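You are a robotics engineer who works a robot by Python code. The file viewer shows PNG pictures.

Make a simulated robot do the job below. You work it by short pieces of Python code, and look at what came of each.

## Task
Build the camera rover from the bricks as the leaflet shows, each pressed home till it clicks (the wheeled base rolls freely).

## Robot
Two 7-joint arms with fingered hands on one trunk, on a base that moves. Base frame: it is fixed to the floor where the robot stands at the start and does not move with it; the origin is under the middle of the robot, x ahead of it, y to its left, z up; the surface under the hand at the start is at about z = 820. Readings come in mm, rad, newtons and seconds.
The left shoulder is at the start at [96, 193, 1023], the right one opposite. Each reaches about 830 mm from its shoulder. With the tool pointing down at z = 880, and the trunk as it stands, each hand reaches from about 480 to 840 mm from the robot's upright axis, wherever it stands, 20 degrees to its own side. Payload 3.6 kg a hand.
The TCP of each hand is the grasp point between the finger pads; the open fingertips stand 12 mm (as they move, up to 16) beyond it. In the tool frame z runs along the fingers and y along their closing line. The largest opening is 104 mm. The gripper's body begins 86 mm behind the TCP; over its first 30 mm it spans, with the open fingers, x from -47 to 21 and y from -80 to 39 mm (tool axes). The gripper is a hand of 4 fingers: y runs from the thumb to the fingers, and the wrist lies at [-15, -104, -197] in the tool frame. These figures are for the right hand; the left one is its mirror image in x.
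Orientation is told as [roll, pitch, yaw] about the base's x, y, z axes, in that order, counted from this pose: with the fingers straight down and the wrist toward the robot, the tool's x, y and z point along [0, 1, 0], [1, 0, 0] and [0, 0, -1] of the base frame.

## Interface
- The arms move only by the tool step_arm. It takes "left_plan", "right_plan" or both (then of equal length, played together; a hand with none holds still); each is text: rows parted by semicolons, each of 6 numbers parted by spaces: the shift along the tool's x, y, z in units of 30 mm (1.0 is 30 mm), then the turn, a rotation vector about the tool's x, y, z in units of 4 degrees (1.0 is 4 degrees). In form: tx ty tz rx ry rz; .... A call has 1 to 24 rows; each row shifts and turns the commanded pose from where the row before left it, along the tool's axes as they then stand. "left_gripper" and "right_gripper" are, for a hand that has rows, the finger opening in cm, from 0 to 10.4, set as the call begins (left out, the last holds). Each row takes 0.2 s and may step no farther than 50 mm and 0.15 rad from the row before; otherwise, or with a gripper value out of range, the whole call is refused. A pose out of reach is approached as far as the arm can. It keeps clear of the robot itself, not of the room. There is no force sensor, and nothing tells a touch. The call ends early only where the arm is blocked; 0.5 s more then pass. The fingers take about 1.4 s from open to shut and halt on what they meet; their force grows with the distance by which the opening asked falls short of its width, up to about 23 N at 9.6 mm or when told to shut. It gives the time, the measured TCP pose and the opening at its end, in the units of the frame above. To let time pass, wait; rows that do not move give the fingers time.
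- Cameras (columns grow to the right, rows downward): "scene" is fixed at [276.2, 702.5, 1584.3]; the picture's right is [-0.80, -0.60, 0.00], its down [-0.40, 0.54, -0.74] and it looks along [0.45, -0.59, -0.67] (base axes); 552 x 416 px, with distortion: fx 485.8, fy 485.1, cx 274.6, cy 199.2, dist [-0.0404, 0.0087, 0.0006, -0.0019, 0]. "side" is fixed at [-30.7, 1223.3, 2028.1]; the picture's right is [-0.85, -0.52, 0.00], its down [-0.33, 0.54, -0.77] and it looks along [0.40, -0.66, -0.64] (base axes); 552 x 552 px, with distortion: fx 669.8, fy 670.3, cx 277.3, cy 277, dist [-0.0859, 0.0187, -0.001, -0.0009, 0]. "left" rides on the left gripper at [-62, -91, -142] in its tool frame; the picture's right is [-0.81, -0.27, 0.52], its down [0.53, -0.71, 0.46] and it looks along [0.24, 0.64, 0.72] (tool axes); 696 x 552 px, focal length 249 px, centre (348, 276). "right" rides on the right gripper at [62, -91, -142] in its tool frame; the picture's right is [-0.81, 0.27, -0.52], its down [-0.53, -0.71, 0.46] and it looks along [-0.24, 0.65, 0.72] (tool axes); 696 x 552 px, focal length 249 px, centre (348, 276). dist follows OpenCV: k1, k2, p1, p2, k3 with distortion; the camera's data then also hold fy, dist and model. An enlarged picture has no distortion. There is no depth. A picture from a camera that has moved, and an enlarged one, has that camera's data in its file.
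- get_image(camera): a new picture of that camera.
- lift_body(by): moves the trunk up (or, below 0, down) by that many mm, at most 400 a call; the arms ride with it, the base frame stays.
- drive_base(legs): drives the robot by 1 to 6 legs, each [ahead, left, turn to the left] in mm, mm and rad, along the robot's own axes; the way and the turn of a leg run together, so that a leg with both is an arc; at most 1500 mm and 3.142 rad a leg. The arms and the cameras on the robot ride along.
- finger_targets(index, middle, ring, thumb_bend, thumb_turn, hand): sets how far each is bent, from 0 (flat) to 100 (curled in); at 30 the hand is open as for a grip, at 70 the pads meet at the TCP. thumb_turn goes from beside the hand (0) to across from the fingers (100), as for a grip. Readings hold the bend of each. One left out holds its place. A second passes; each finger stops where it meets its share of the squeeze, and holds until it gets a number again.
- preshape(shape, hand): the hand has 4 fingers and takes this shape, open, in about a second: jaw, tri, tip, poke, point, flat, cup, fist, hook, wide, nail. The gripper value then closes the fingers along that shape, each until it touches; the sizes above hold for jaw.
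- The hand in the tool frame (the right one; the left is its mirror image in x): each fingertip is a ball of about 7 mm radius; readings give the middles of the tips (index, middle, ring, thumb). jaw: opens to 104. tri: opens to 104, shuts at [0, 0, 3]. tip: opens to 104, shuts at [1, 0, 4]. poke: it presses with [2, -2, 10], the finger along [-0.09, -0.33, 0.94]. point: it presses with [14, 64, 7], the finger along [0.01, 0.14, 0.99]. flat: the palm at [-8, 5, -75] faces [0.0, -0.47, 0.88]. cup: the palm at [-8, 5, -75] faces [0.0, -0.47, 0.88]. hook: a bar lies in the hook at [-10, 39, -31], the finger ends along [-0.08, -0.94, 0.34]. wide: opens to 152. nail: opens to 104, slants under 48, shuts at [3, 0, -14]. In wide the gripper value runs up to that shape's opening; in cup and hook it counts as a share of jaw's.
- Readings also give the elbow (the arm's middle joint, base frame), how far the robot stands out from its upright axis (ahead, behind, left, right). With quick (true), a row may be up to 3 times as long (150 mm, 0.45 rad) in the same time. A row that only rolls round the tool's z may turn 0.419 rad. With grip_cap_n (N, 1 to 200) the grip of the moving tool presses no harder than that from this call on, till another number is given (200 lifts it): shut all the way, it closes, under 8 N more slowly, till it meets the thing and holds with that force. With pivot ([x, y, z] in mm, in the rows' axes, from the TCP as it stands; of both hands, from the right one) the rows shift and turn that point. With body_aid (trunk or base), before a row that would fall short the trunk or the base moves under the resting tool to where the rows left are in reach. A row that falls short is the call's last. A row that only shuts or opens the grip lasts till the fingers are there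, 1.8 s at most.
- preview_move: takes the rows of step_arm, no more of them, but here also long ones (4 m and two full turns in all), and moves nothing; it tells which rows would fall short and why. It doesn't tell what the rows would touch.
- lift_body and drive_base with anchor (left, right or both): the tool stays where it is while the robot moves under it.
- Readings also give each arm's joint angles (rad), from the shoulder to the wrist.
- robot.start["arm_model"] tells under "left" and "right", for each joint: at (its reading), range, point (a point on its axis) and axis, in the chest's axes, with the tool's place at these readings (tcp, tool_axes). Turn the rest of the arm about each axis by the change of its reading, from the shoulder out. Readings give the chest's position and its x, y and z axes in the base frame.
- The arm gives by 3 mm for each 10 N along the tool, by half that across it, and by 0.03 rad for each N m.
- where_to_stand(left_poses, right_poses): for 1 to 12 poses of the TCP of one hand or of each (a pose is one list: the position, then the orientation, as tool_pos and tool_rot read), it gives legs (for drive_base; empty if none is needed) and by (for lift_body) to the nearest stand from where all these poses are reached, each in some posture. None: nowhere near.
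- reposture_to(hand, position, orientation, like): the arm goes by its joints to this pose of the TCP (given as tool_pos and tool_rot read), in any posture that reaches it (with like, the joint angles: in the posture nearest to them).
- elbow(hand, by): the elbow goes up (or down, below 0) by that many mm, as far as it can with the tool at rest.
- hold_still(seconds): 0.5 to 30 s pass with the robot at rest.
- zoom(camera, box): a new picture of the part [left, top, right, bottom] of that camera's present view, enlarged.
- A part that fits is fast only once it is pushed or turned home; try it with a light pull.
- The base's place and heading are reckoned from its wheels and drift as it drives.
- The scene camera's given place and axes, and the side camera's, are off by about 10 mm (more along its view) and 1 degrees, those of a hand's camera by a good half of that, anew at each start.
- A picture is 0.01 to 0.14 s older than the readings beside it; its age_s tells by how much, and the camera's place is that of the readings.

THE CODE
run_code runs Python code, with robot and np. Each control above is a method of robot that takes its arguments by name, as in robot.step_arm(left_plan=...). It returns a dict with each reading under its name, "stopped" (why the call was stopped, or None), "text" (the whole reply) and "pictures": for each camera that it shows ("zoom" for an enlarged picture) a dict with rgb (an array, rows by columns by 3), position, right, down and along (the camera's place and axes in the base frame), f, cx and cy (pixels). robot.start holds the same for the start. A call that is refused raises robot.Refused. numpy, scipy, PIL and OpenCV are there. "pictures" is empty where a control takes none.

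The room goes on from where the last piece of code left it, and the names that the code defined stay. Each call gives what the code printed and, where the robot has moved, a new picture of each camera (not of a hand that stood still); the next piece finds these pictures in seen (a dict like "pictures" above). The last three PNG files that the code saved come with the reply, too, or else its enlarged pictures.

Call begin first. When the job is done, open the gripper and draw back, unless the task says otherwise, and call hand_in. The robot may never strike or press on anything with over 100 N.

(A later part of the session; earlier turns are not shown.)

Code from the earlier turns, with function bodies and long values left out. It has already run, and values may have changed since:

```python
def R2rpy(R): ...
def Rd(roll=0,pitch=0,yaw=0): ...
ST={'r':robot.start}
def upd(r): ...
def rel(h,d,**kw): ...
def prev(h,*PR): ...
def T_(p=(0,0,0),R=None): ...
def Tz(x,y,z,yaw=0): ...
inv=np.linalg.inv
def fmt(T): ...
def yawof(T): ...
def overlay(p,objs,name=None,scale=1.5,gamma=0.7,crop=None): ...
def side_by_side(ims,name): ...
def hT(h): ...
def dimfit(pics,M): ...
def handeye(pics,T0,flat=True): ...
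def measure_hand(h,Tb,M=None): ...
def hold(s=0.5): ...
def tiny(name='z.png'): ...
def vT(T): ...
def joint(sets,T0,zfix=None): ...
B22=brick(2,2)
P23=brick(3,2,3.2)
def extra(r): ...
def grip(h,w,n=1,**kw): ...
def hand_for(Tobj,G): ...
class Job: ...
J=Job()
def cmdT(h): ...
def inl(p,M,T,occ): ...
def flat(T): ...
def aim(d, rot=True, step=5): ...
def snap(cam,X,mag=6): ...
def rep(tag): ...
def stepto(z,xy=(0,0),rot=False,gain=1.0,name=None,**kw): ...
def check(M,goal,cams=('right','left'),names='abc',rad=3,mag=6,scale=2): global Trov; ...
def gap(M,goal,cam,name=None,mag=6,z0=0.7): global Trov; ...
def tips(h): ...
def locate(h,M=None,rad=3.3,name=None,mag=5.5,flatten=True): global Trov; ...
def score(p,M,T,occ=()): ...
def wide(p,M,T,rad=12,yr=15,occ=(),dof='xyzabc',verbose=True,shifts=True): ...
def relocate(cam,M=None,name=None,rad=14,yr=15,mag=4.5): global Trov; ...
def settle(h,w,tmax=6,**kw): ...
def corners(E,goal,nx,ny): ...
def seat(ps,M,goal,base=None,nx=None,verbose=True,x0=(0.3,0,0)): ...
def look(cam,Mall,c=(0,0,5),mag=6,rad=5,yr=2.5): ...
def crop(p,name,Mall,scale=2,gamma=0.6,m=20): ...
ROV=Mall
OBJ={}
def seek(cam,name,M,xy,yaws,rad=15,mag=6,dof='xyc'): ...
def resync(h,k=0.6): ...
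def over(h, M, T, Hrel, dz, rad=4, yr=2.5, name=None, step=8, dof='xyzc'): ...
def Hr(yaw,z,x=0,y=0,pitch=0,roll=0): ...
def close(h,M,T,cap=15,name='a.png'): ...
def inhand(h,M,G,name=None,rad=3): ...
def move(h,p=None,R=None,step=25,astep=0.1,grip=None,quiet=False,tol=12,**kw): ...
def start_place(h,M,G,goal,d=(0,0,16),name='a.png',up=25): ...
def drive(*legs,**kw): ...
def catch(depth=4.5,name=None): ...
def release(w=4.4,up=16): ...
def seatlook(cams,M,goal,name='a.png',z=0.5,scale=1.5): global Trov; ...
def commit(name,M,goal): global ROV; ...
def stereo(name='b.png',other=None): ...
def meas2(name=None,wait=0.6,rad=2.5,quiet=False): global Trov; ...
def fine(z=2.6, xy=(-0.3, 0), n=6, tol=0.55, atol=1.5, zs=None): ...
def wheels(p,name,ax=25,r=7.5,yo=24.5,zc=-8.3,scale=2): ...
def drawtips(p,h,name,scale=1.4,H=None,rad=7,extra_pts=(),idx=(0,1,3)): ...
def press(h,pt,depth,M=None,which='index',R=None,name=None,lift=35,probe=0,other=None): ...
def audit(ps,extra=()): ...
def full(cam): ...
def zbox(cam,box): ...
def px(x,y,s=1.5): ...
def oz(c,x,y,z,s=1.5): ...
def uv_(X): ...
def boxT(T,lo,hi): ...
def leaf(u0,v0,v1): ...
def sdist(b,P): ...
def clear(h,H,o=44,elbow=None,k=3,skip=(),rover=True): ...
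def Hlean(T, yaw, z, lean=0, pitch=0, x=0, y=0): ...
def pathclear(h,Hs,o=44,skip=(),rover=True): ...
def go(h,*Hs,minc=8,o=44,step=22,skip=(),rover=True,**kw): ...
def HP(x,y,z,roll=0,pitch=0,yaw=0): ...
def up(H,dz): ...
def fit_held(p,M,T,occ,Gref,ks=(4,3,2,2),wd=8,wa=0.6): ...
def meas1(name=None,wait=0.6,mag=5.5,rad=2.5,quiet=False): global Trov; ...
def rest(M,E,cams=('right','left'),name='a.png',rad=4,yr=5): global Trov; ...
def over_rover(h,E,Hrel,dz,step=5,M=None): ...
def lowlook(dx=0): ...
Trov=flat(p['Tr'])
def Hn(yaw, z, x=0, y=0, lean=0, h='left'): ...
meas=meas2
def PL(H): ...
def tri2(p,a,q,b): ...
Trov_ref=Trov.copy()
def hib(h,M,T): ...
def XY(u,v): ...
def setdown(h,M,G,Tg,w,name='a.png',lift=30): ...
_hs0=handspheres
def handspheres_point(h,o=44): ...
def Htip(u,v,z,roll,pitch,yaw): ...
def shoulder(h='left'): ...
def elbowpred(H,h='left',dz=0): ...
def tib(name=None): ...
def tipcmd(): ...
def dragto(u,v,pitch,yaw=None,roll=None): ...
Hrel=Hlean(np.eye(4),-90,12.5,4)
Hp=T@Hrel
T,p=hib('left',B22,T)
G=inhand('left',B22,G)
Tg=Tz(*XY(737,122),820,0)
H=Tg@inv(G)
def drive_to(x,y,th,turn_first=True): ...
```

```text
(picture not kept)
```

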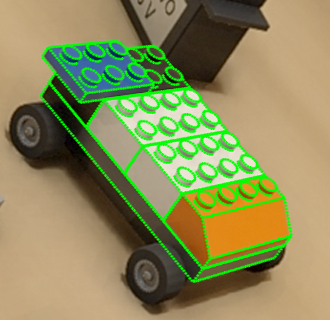

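```python
tiny()
goal=Tz(-24,12,9.6,90)
Hrel=Hn(-90,8,lean=12,x=-0.5)
Hpl=Trov@goal@Hrel; E,d=elbowpred(Hpl); print(np.degrees(R2rpy(Hpl[:3,:3])).round(1),'d %.0f'%d,clear('left',Hpl,26,E,5,skip=('table',),rover=False))
upd(robot.preshape(shape='nail',hand='left')); hold(1.0); settle('left',2.6)
T=OBJ['blue1']; Hp=T@Hrel
prev('left',(up(Hp,120)[:3,3],Hp[:3,:3]),(Hp[:3,3],Hp[:3,:3]),(up(Hpl,30)[:3,3],Hpl[:3,:3]),(Hpl[:3,3],Hpl[:3,:3]))
```

```text
[  12.     0.  -102.6] d 571 [(17.4, 'servo', 't2'), (24.5, 'rleaf', 't4'), (49.8, 'gear', 't2'), (52.4, 'rfoot', 't2'), (75.5, 'fixture', 'cam')]
opening 26.1 tips [[-1.8, 20.1, -13.1], [-1.5, -20.8, -15.0]]
every row is in reach
left fingertips at the last pose, as now bent (base frame): [[814.0, -36.0, 853.0], [822.0, -13.0, 888.0], [837.0, -13.0, 899.0], [822.0, 4.0, 854.0]]
at 892 s; pictures: scene, left, side, z.png
```

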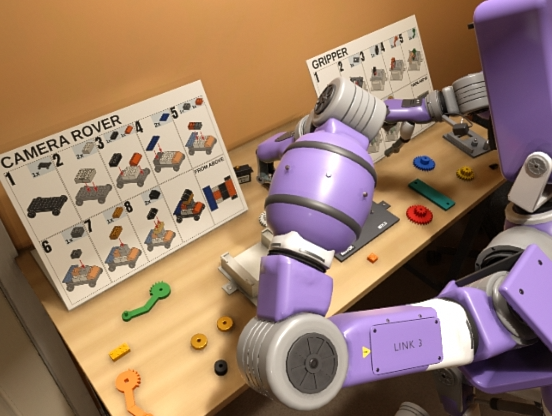

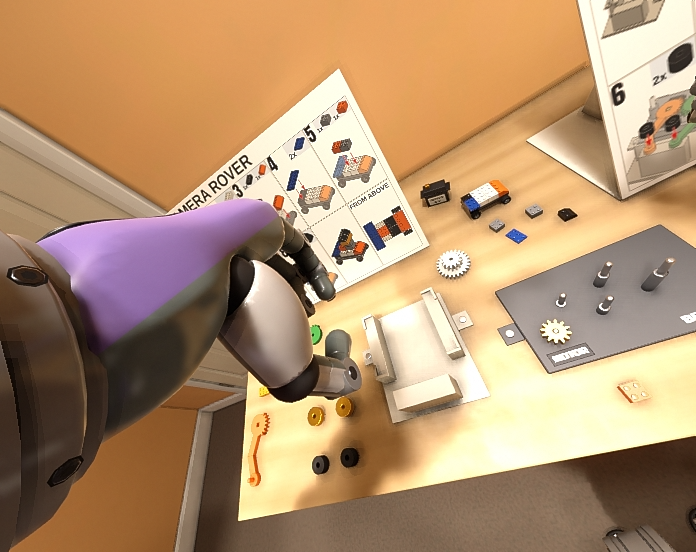

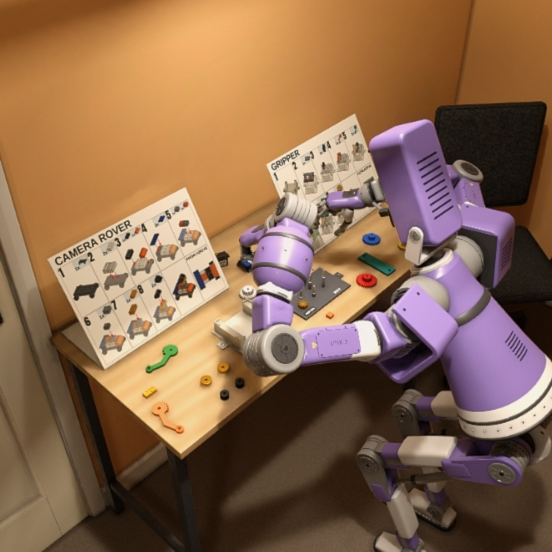

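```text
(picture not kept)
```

```python
tiny()
T=OBJ['blue1']; Hp=T@Hrel
go('left',HP(690,90,980,6,0,-55),up(Hp,90),up(Hp,35),o=26)
T=over('left',P23,T,Hrel,12,rad=8,yr=5,dof='xyc')
T=over('left',P23,T,Hrel,4,rad=3,step=5,dof='xyc')
T=over('left',P23,T,Hrel,1.0,rad=3,step=3,dof='xyc')
T,p=hib('left',P23,T); print(Hrel[:3,3].round(1)); overlay(p,[(P23,T)],'a.png',1.2,0.6)
```

```text
left at [718.4 -21.9 848.5] path min (31.6, 'gear', 't2') now [(32.0, 'gear', 't2'), (34.0, 'table', 't2')] q [ 2.1  0.6 -1.4  1.7  1.5 -1.  -0.4]
brick xyz 715.48 -23.15 820.00 rpy 0.00 0.00 4.02 score 0.71 hand in brick [ 2.3 -0.5 29.9]
brick xyz 715.69 -22.87 820.00 rpy 0.00 0.00 3.87 score 0.61 hand in brick [5.2 0.4 6.6]
brick xyz 715.84 -22.28 820.00 rpy 0.00 0.00 3.83 score 0.60 hand in brick [ 5.4 -0.2 -1.1]
hand in brick [ 3.24  0.99 -3.93] brick xyz 715.80 -23.70 819.05 rpy 0.00 0.00 4.16 sc 0.65 cmd [719.7 -22.1 814.5] pose [717.7 -20.9 815.3]
[ 4.7 -0.4 -5.4]
at 902 s; pictures: scene, left, side, z.png, a.png
```

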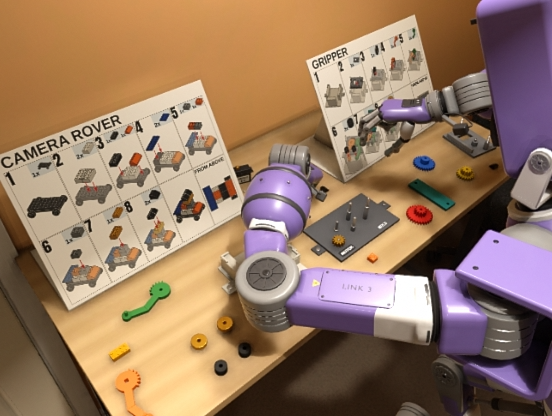

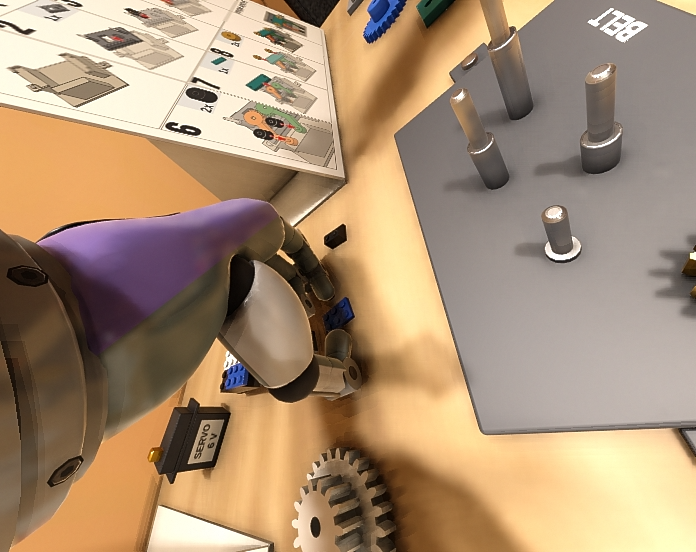

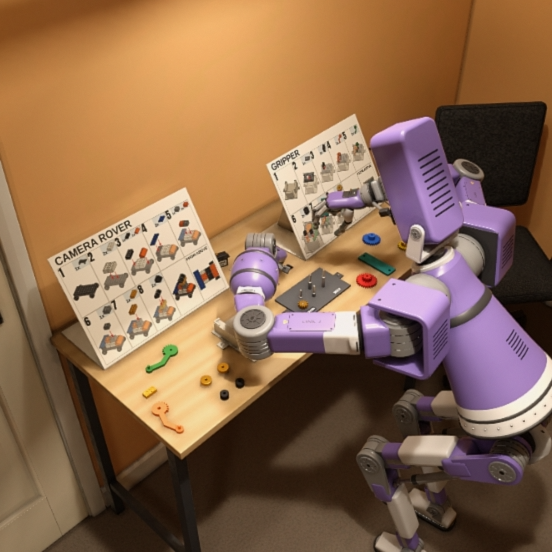

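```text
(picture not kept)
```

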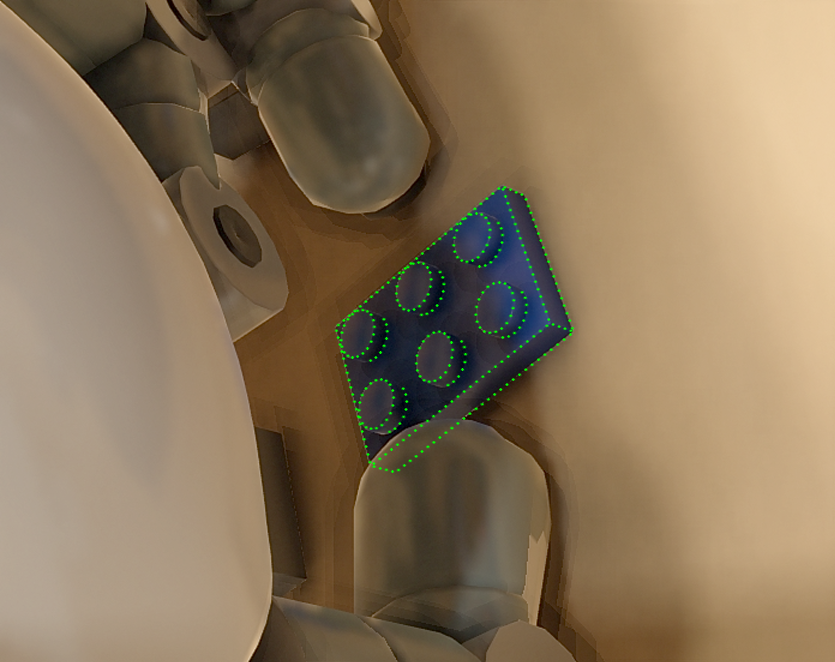

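```python
tiny()
rel('left',[0,0,-1.05],quiet=True); T,p=hib('left',P23,T)
G=close('left',P23,T,cap=5,name='a.png')
rel('left',[0,0,9],step=4.5,quiet=True)
G=inhand('left',P23,G,'b.png')
```

```text
hand in brick [ 3.75 -0.13 -4.25] brick xyz 715.78 -23.47 818.20 rpy 0.00 0.00 4.15 sc 0.66 cmd [719.7 -22.1 813.5] pose [719.5 -22.1 814.7]
opening 11.3 tips [[-2.9, 12.4, -13.7], [-3.0, -15.2, -14.7]]
in hand xyz -2.15 0.38 -3.93 rpy 179.35 -11.31 -0.13 score 0.49
in hand xyz -2.82 -0.42 -4.70 rpy -178.83 -9.78 -0.47 score 0.51 open 11.2
at 907 s; pictures: scene, left, side, z.png, a.png, b.png
```

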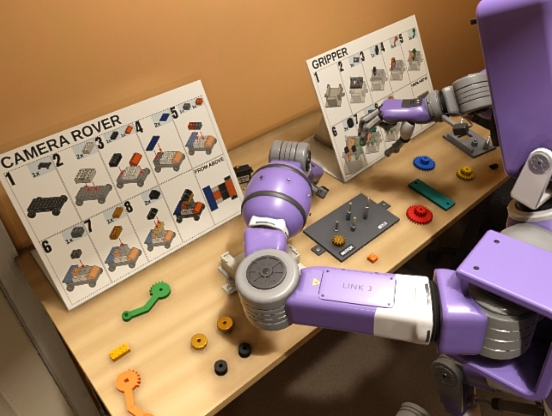

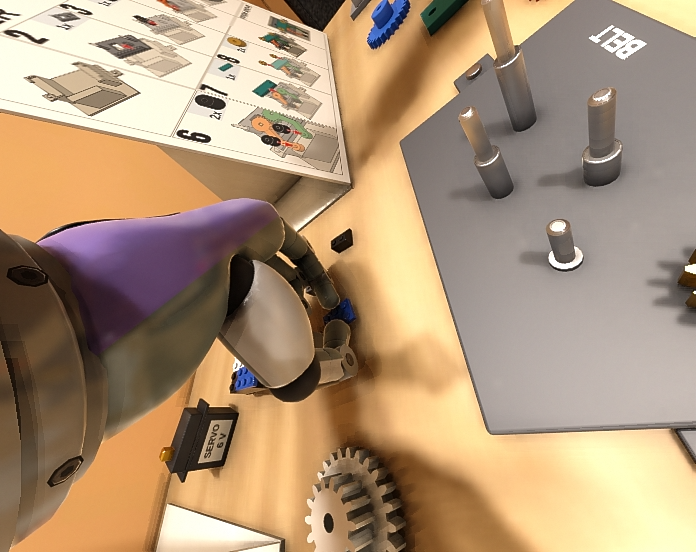

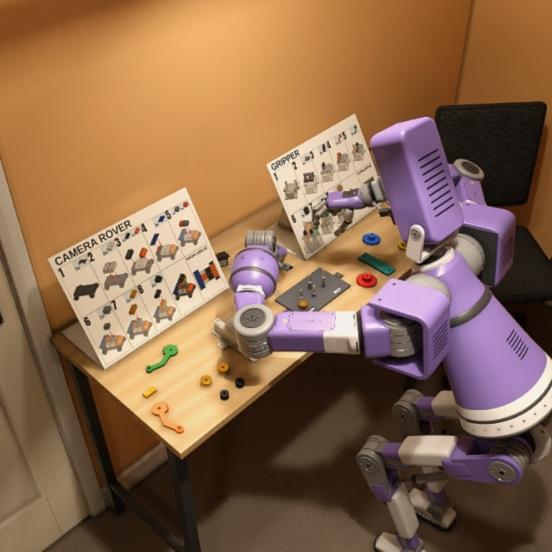

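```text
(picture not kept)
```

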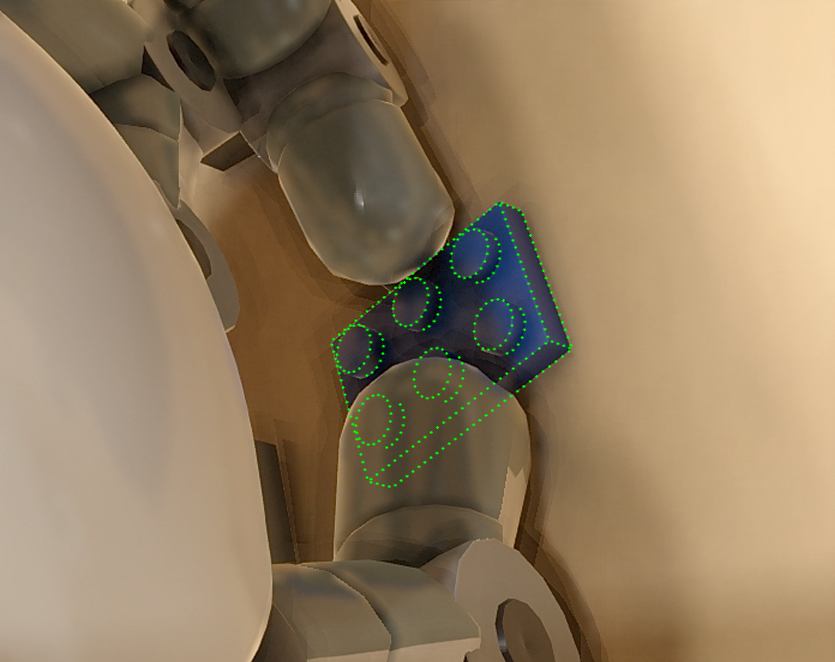

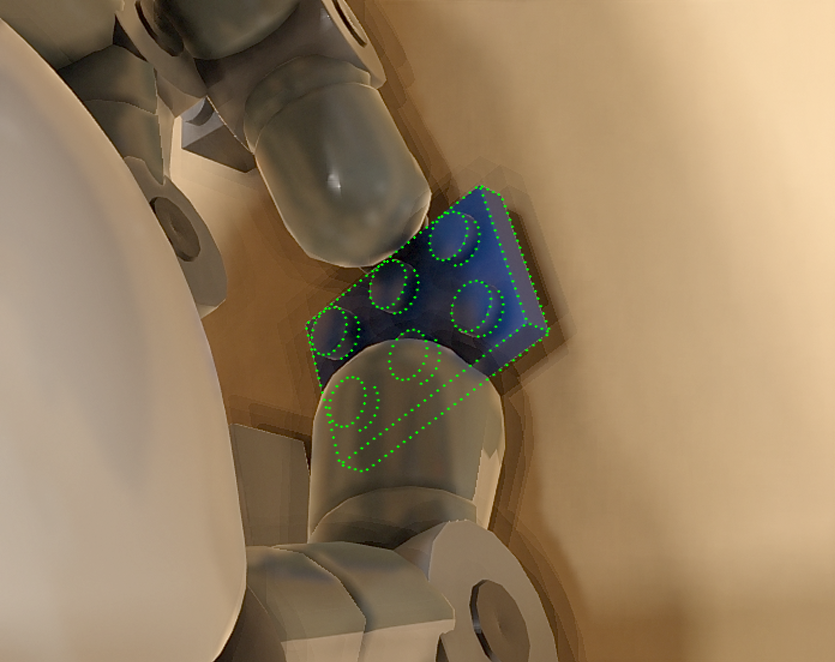

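```python
tiny()
H=Trov@T_((0,0,10))@goal@inv(G)
go('left',up(cmdT('left'),50),up(H,25),o=16)
start_place('left',P23,G,goal,d=(0,1.5,9),name='a.png',up=14)
print(clear('left',hT('left'),16,ST['r']['left_elbow'],3,skip=('table',),rover=False),ST['r']['left_joint angles'])
```

```text
left at [822.  -15.2 876.8] path min (11.6, 'table', 't2') now [(16.7, 'rover', 'itip'), (22.1, 'servo', 'ttip')] q [ 2.1  0.2 -1.2  0.8  1.9 -1.4 -1.3]
hand goal [824.1 -18.3 850. ] [   9.8   -1.1 -103.1]
wide: xyz 800.48 -39.68 836.44 rpy 0.11 0.02 -102.36 score 0.82
in hand xyz -2.53 -0.68 -4.29 rpy 177.62 -8.34 -1.16 score 0.54 open 10.6
err [ 1.42 -0.15 10.51] ang [-0.3  0.1  0.2] | cmdz 851.1 inhand [-3.  -1.4 -5.4] rover [802.2 -37.8 835.2] -102.4 sc 0.54 0.75 0.62 0.80
[(18.6, 'servo', 't2'), (27.6, 'rleaf', 'wrist'), (54.9, 'gear', 't2')] [2.133, 0.195, -1.251, 0.695, 1.82, -1.389, -1.3]
at 913 s; pictures: scene, left, side, z.png, a.png
```

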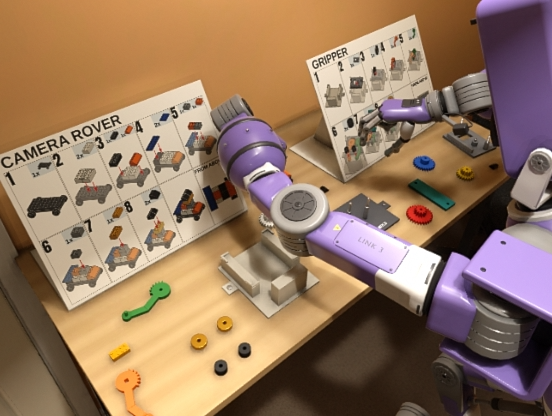

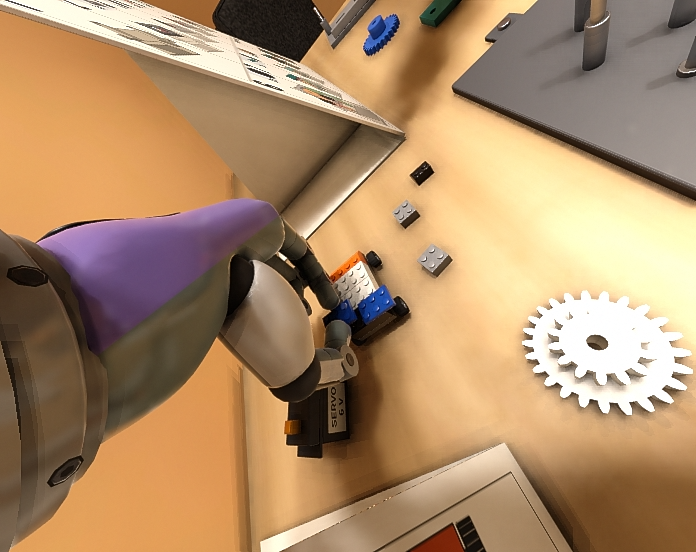

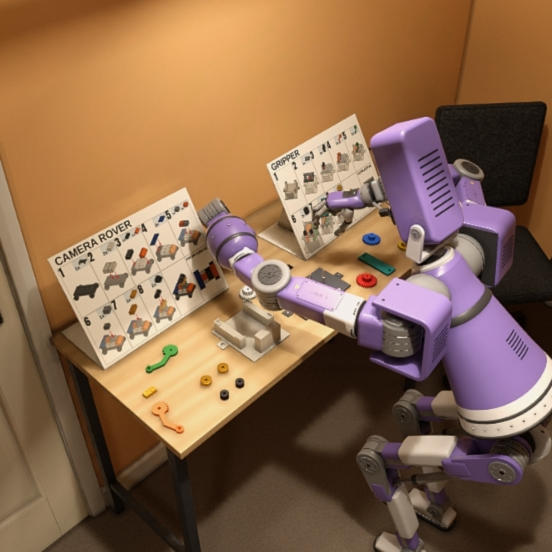

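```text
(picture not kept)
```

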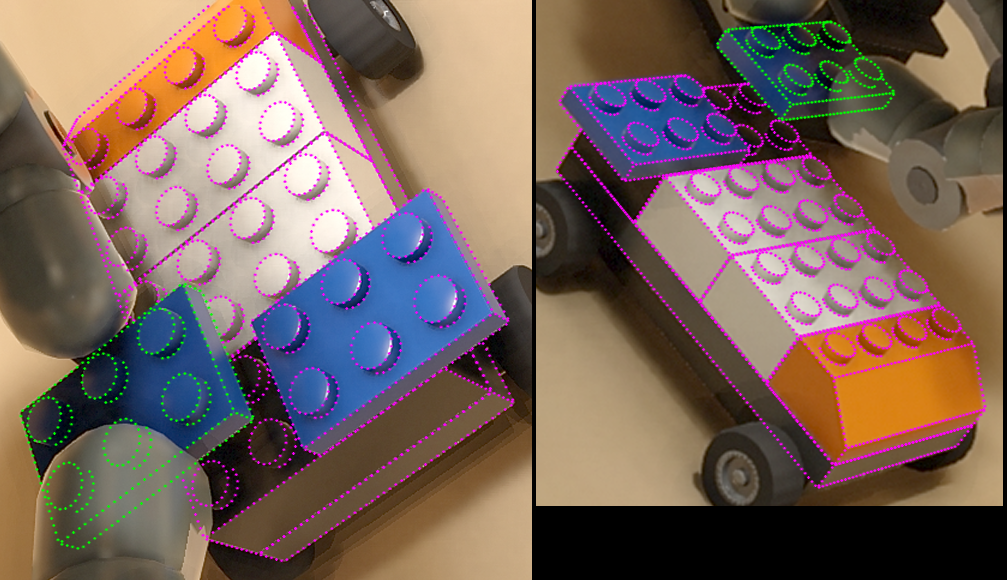

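```python
tiny()
stepto(6.5,(0,1.0),gain=0.9)
stepto(4.3,(0,0.7),gain=0.6,rot=np.abs(J.a).max()>1.5)
stepto(2.9,(0,0.4),gain=0.6,name='a.png')
```

```text
err [0.64 0.48 6.53] ang [-0.3  0.1  0.3] | cmdz 847.1 inhand [-3.  -1.4 -5.3] rover [800.2 -38.7 836.9] -102.4 sc 0.54 0.72 0.64 0.80
err [0.6  0.5  4.51] ang [-0.2  0.3  0.2] | cmdz 844.9 inhand [-3.  -1.4 -5.4] rover [803.  -39.4 836. ] -102.4 sc 0.54 0.70 0.63 0.79
err [-0.34  1.09  2.01] ang [-0.1  0.   0.4] | cmdz 843.3 inhand [-3.  -1.4 -5.3] rover [801.3 -39.4 836. ] -102.5 sc 0.53 0.68 0.64 0.79
at 916 s; pictures: scene, left, side, z.png, a.png
```

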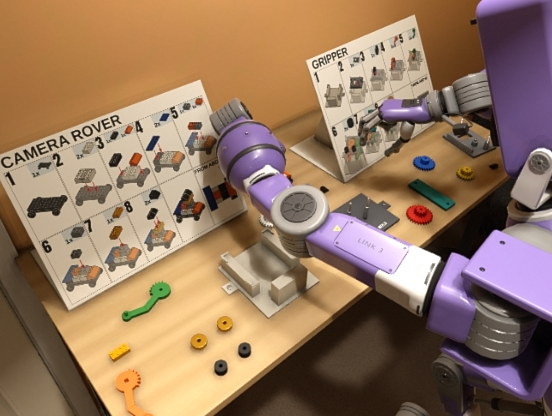

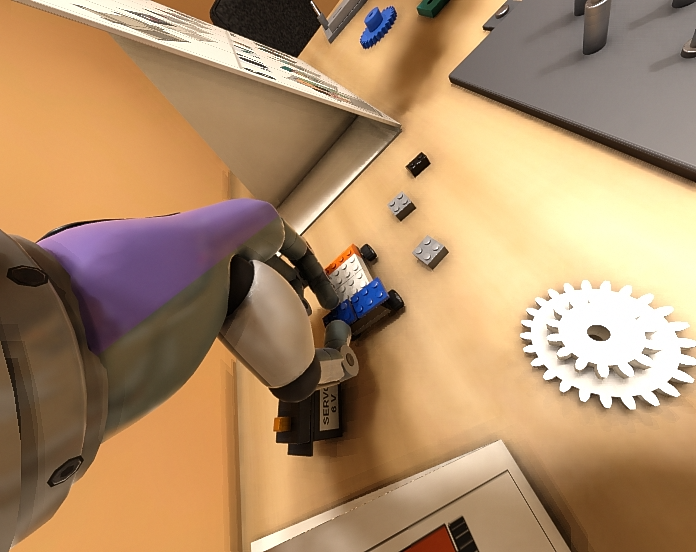

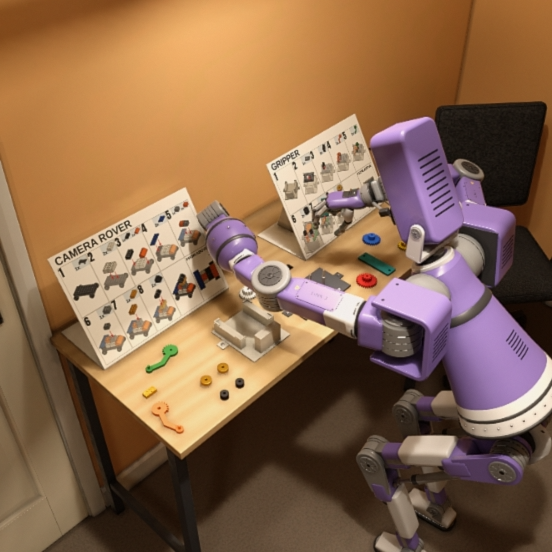

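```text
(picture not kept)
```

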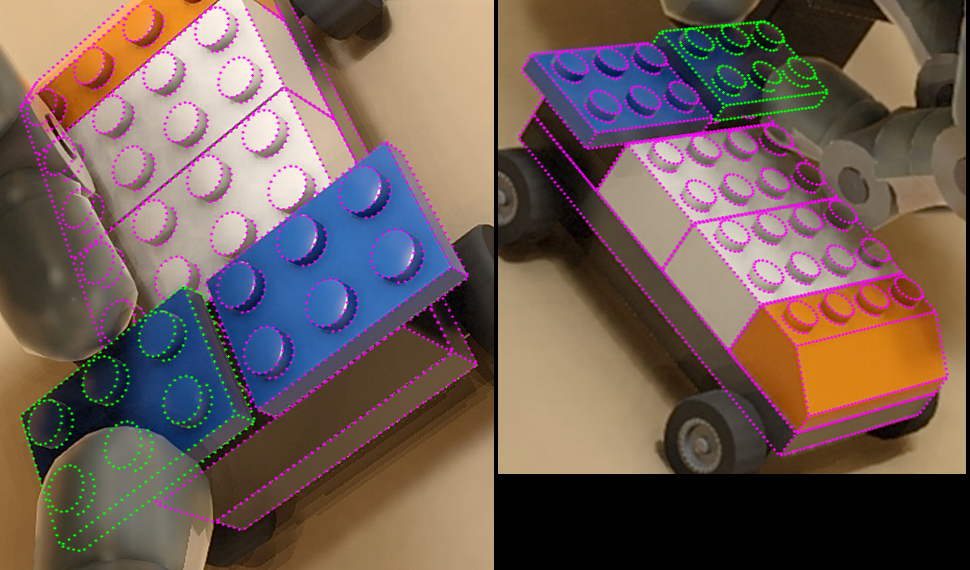

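```python
tiny()
stepto(2.0,(0,0.05),gain=1.0,name='a.png')
```

```text
err [0.32 0.42 1.98] ang [-0.1  0.1  0.3] | cmdz 843.3 inhand [-3.1 -1.4 -5.3] rover [801.5 -37.6 837.1] -102.4 sc 0.55 0.68 0.66 0.80
at 918 s; pictures: scene, side, z.png, a.png
```

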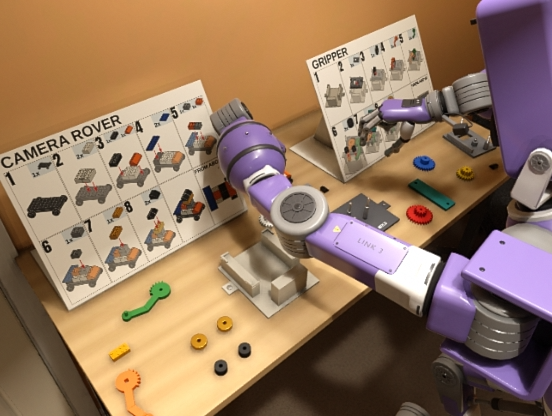

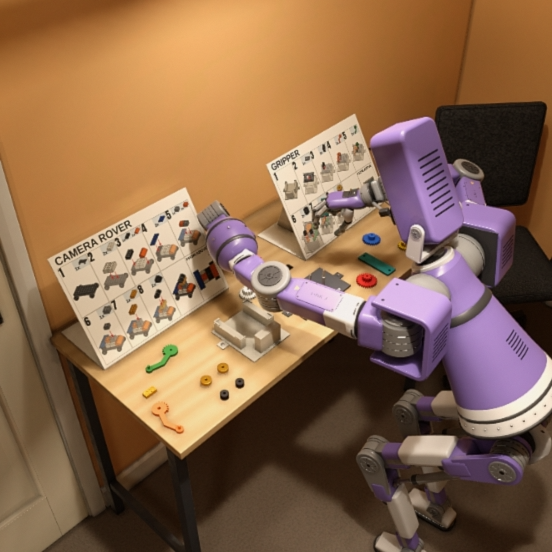

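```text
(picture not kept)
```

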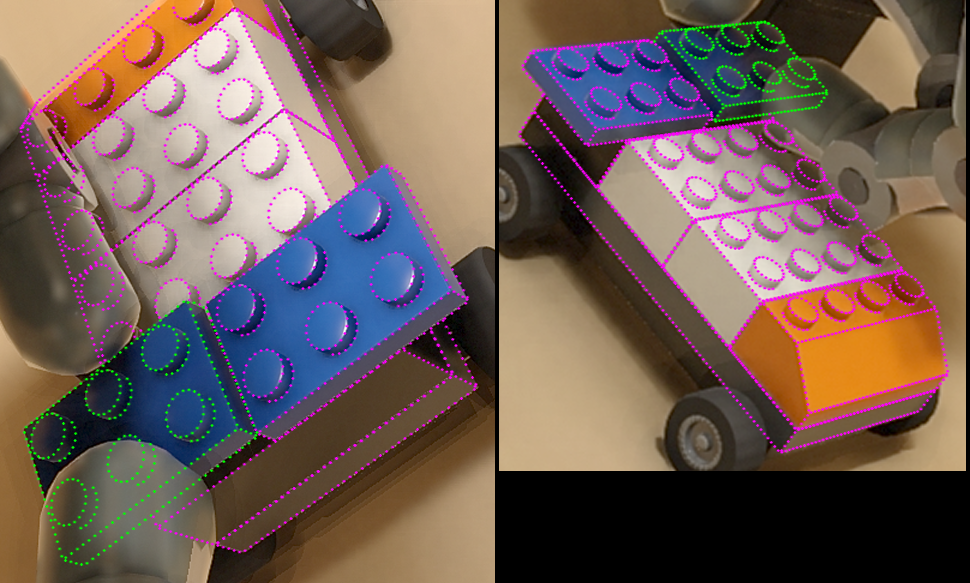

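```python
tiny()
stepto(0.8,(0,0.1),gain=0.6)
rel('left',[0,0,-1.3],quiet=True); meas('a.png')
```

```text
err [-0.06  0.    1.39] ang [-0.9  1.8 -0.3] | cmdz 842.1 inhand [-3.3 -1.3 -5.5] rover [800.8 -39.4 835.9] -102.1 sc 0.53 0.66 0.62 0.80
err [-0.05  0.02  1.34] ang [-0.8  1.4 -0.2] | cmdz 840.8 inhand [-2.8 -1.2 -5.6] rover [800.8 -40.  835.7] -102.1 sc 0.53 0.66 0.63 0.80
at 920 s; pictures: scene, side, z.png, a.png
```

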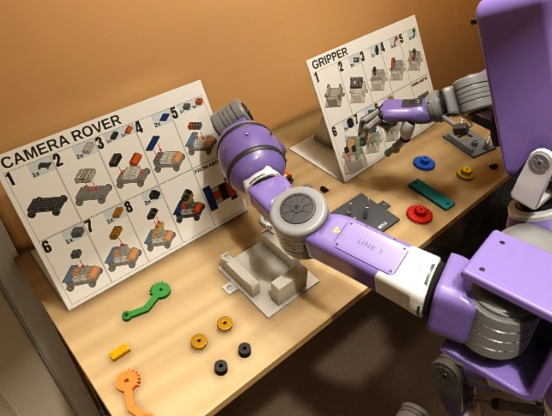

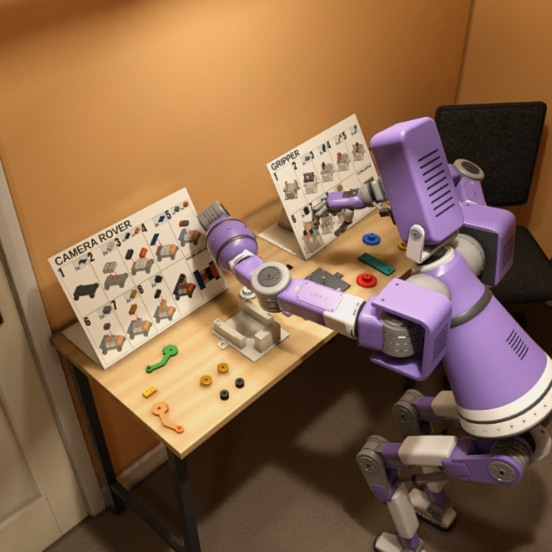

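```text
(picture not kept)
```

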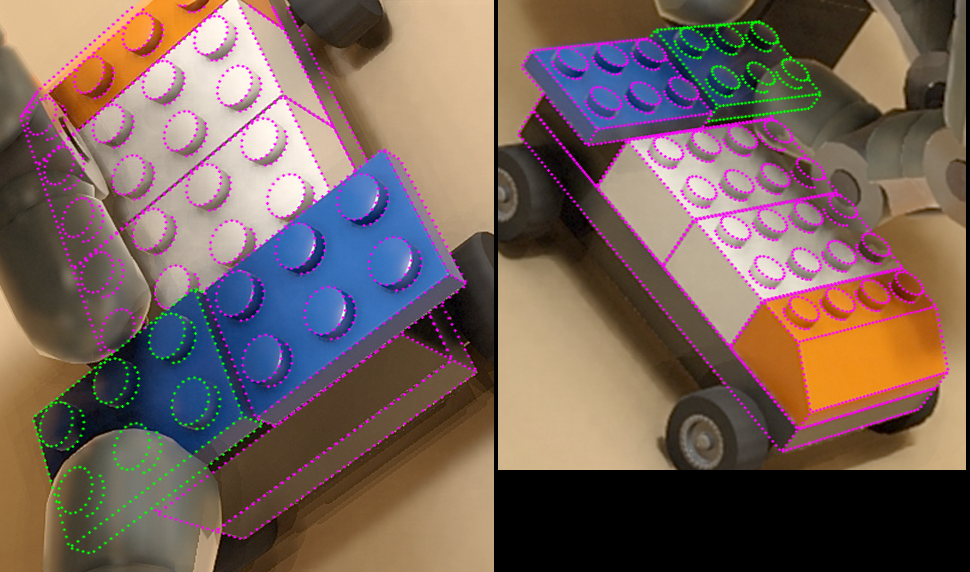

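```python
tiny()
rel('left',[0,0,1.3],quiet=True)
release(2.3,up=22)
E=rest(P23,J.rel,cams=('left','right'),name='a.png',rad=2.5,yr=2.5)
```

```text
opening 22.6 tips [[-1.5, 18.9, -14.1], [-2.3, -20.3, -14.9]]
rests at xyz -24.08 12.00 11.20 rpy 3.11 0.29 90.14 [np.float64(0.79), np.float64(0.86)]
at 926 s; pictures: scene, left, side, z.png, a.png
```

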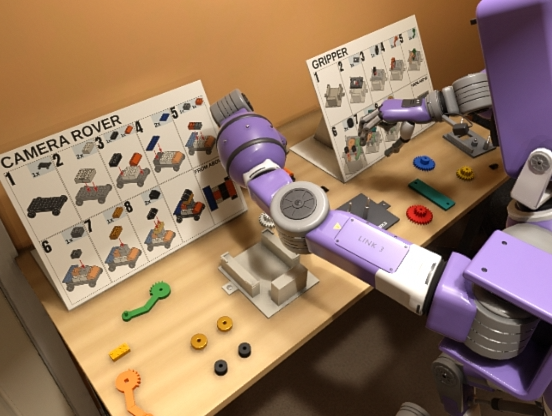

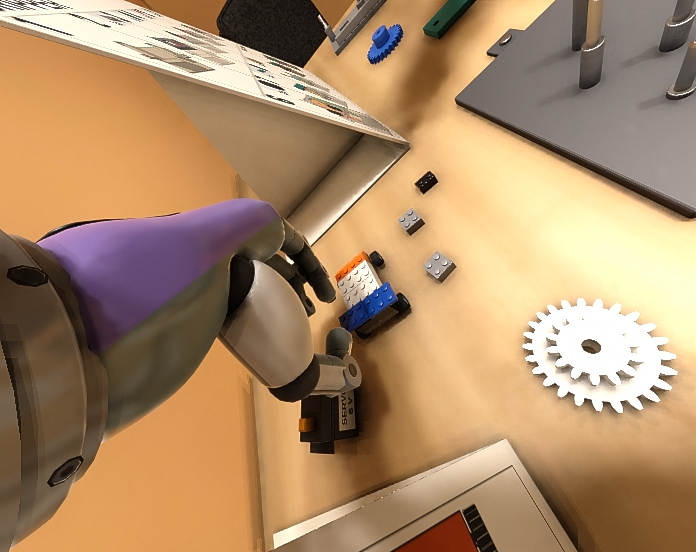

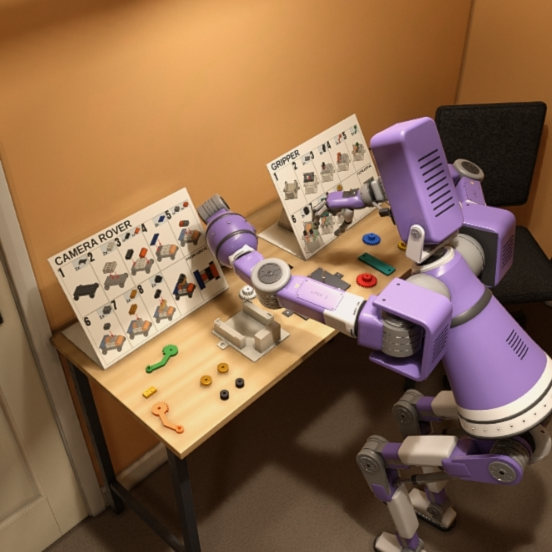

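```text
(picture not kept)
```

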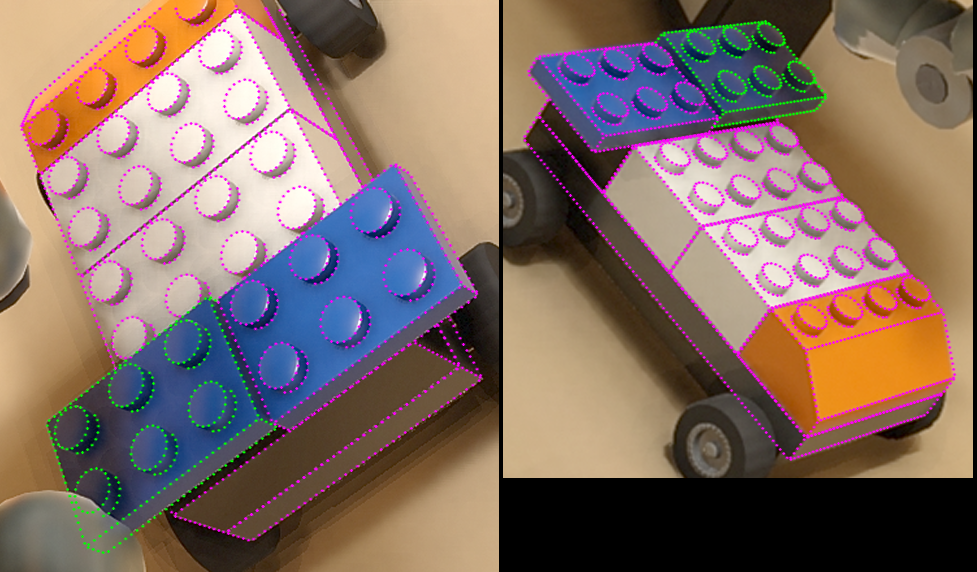

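```python
tiny()
Eb=E.copy(); Mall=ROV+P23.moved(Eb)
go('left',up(cmdT('left'),35),HP(770,-10,905,9,0,-60),HP(772,-18,895,8,0,yawof(Trov)+90),o=26)
upd(robot.preshape(shape='tri',hand='left')); hold(1.0); settle('left',4.4,grip_cap_n=200)
print(ST['r']['left_fingertips'])
relocate('left',Mall,rad=5,yr=2.5)
press('left',(-23.3,8,9.6+4.9+1.0),14,M=Mall,which='middle',R=Rd(8,0,yawof(Trov)+90),name='b.png',probe=4,other='right')
E=seatlook(('left','right'),P23,goal,name='a.png',z=0.3)
```

```text
Traceback (most recent call last):
  File "code142", line 4, in <module>
    go('left',up(cmdT('left'),35),HP(770,-10,905,9,0,-60),HP(772,-18,895,8,0,yawof(Trov)+90),o=26)
    ~~^^^^^^^^^^^^^^^^^^^^^^^^^^^^^^^^^^^^^^^^^^^^^^^^^^^^^^^^^^^^^^^^^^^^^^^^^^^^^^^^^^^^^^^^^^^^
  File "code67", line 14, in go
    if w[0]<minc: raise RuntimeError('path too tight %s'%(w,))
                  ^^^^^^^^^^^^^^^^^^^^^^^^^^^^^^^^^^^^^^^^^^^^
RuntimeError: path too tight (4.8, 'rover', 'itip', [822.0, -18.0, 867.0])
at 926 s; pictures: z.png
```

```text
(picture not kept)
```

```python
tiny()
rel('left',[0,0,35],step=12,quiet=True)
go('left',HP(780,-10,910,9,0,-60),HP(772,-18,900,8,0,yawof(Trov)+90),o=26)
upd(robot.preshape(shape='tri',hand='left')); hold(1.0); settle('left',4.4,grip_cap_n=200)
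print(ST['r']['left_fingertips'])
relocate('left',Mall,rad=5,yr=2.5)
press('left',(-23.3,8,9.6+4.9+1.0),14,M=Mall,which='middle',R=Rd(8,0,yawof(Trov)+90),name='b.png',probe=4,other='right')
E=seatlook(('left','right'),P23,goal,name='a.png',z=0.3)
```

```text
left at [771.6 -19.  898.9] path min (38.1, 'rover', 'itip') now [(37.9, 'rover', 'itip'), (60.1, 'servo', 'itip')] q [ 2.4  0.4 -1.5  1.6  1.1 -1.5  1.1]
opening 43.7 tips [[-8.8, 29.0, 3.8], [0.3, -29.6, 2.8]]
[[-8.8, 29.0, 3.8], [9.5, 29.7, 4.7], [24.9, -7.0, -56.2], [0.3, -29.6, 2.8]]
wide: xyz 799.18 -45.01 837.02 rpy -0.05 0.09 -102.14 score 0.78
tip was over point by [0.  0.4 3.5] tilt at light press 0.3 lag 13.0 tip [ 9.4 29.7  3. ]
seat z 0.71 tilt -0.1 4.7 (-16,0):0.08 (-32,0):1.37 (-16,24):0.05 (-32,24):1.34 sc [np.float64(0.75), np.float64(0.66)]
at 949 s; pictures: scene, left, side, z.png, b.png, a.png
```

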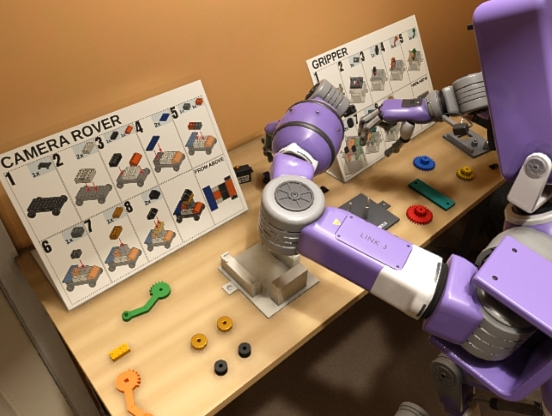

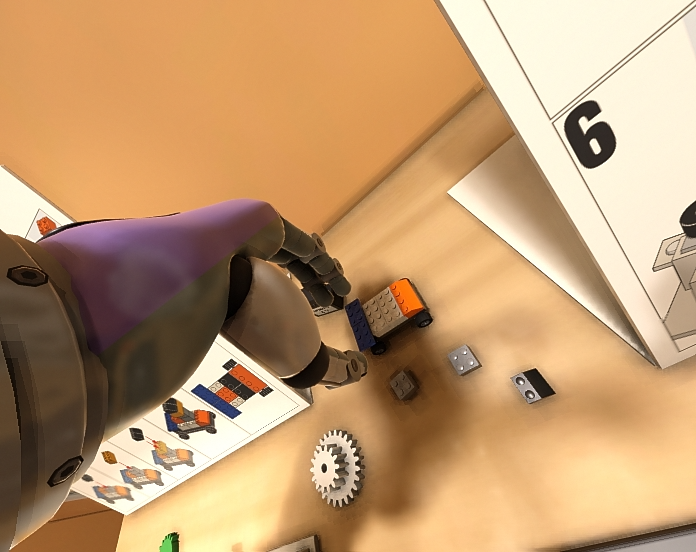

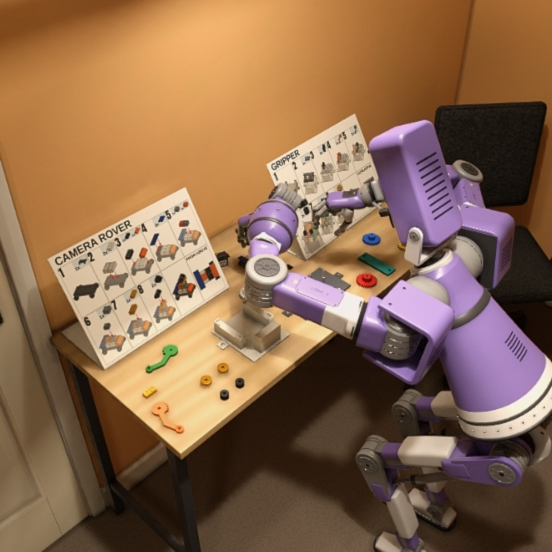

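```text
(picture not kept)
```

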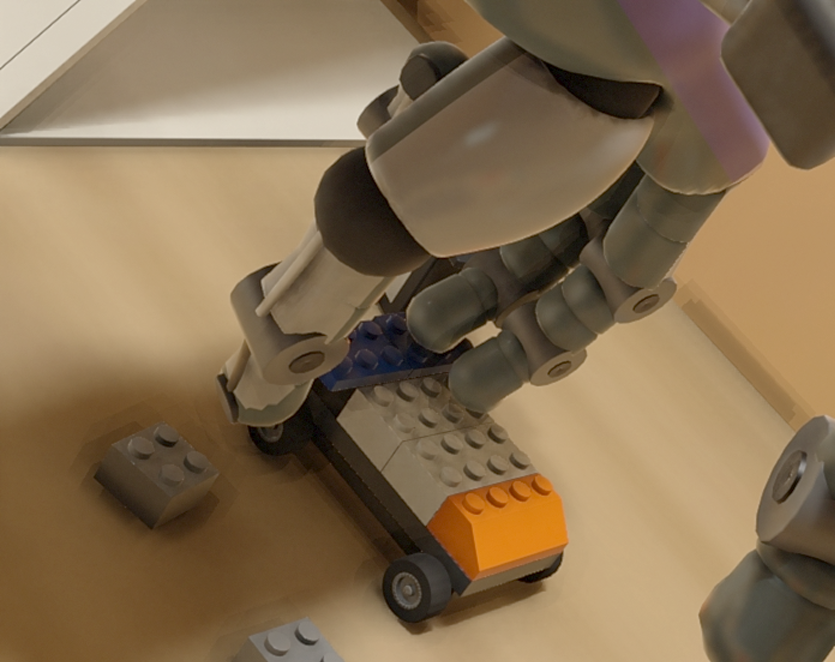

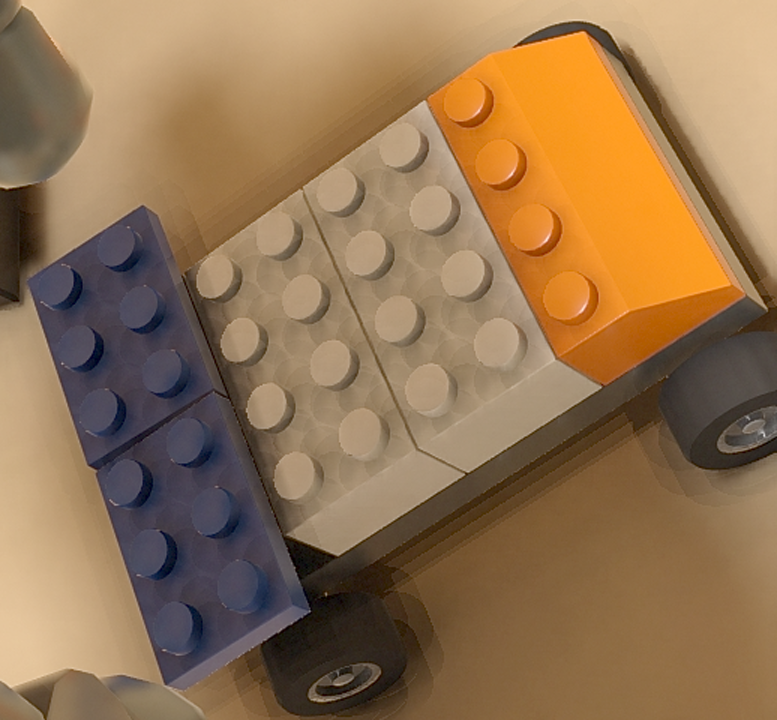

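```python
tiny()
Mall=ROV+P23.moved(E)
press('left',(-26.0,8,9.6+4.9+0.5),14,M=Mall,which='middle',R=Rd(11,0,yawof(Trov)+90),name='b.png',probe=4,other='right')
E=seatlook(('left','right'),P23,goal,name='a.png',z=0.2); print(fmt(Trov))
```

```text
tip was over point by [ 0.5 -0.3  3. ] tilt at light press 0.3 lag 14.0 tip [ 9.5 29.1  3.5]
seat z 0.02 tilt 0.2 -0.4 (-16,0):0.02 (-32,0):-0.09 (-16,24):0.12 (-32,24):0.01 sc [np.float64(0.68), np.float64(0.67)]
xyz 801.48 -44.28 836.18 rpy 0.00 0.00 -102.81
at 960 s; pictures: scene, left, side, z.png, b.png, a.png
```

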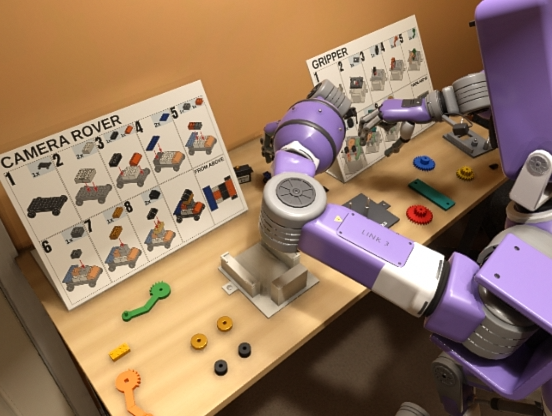

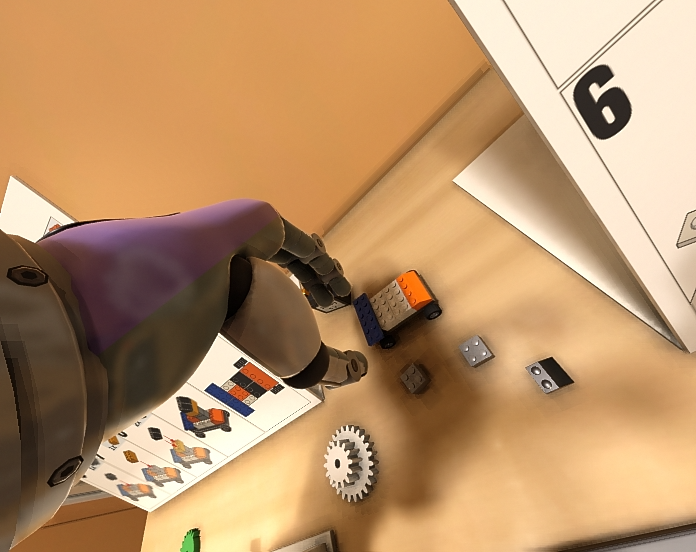

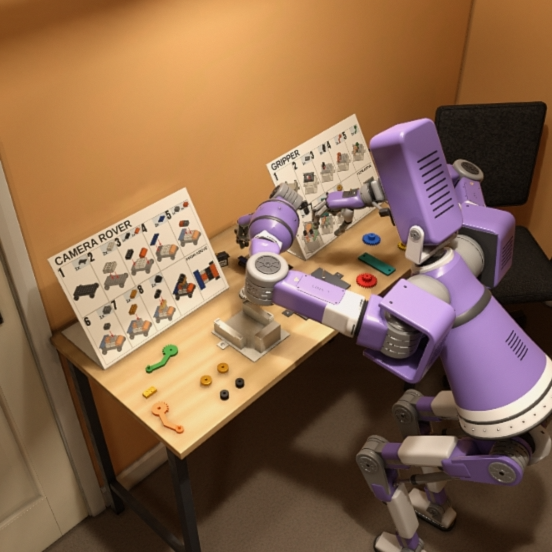

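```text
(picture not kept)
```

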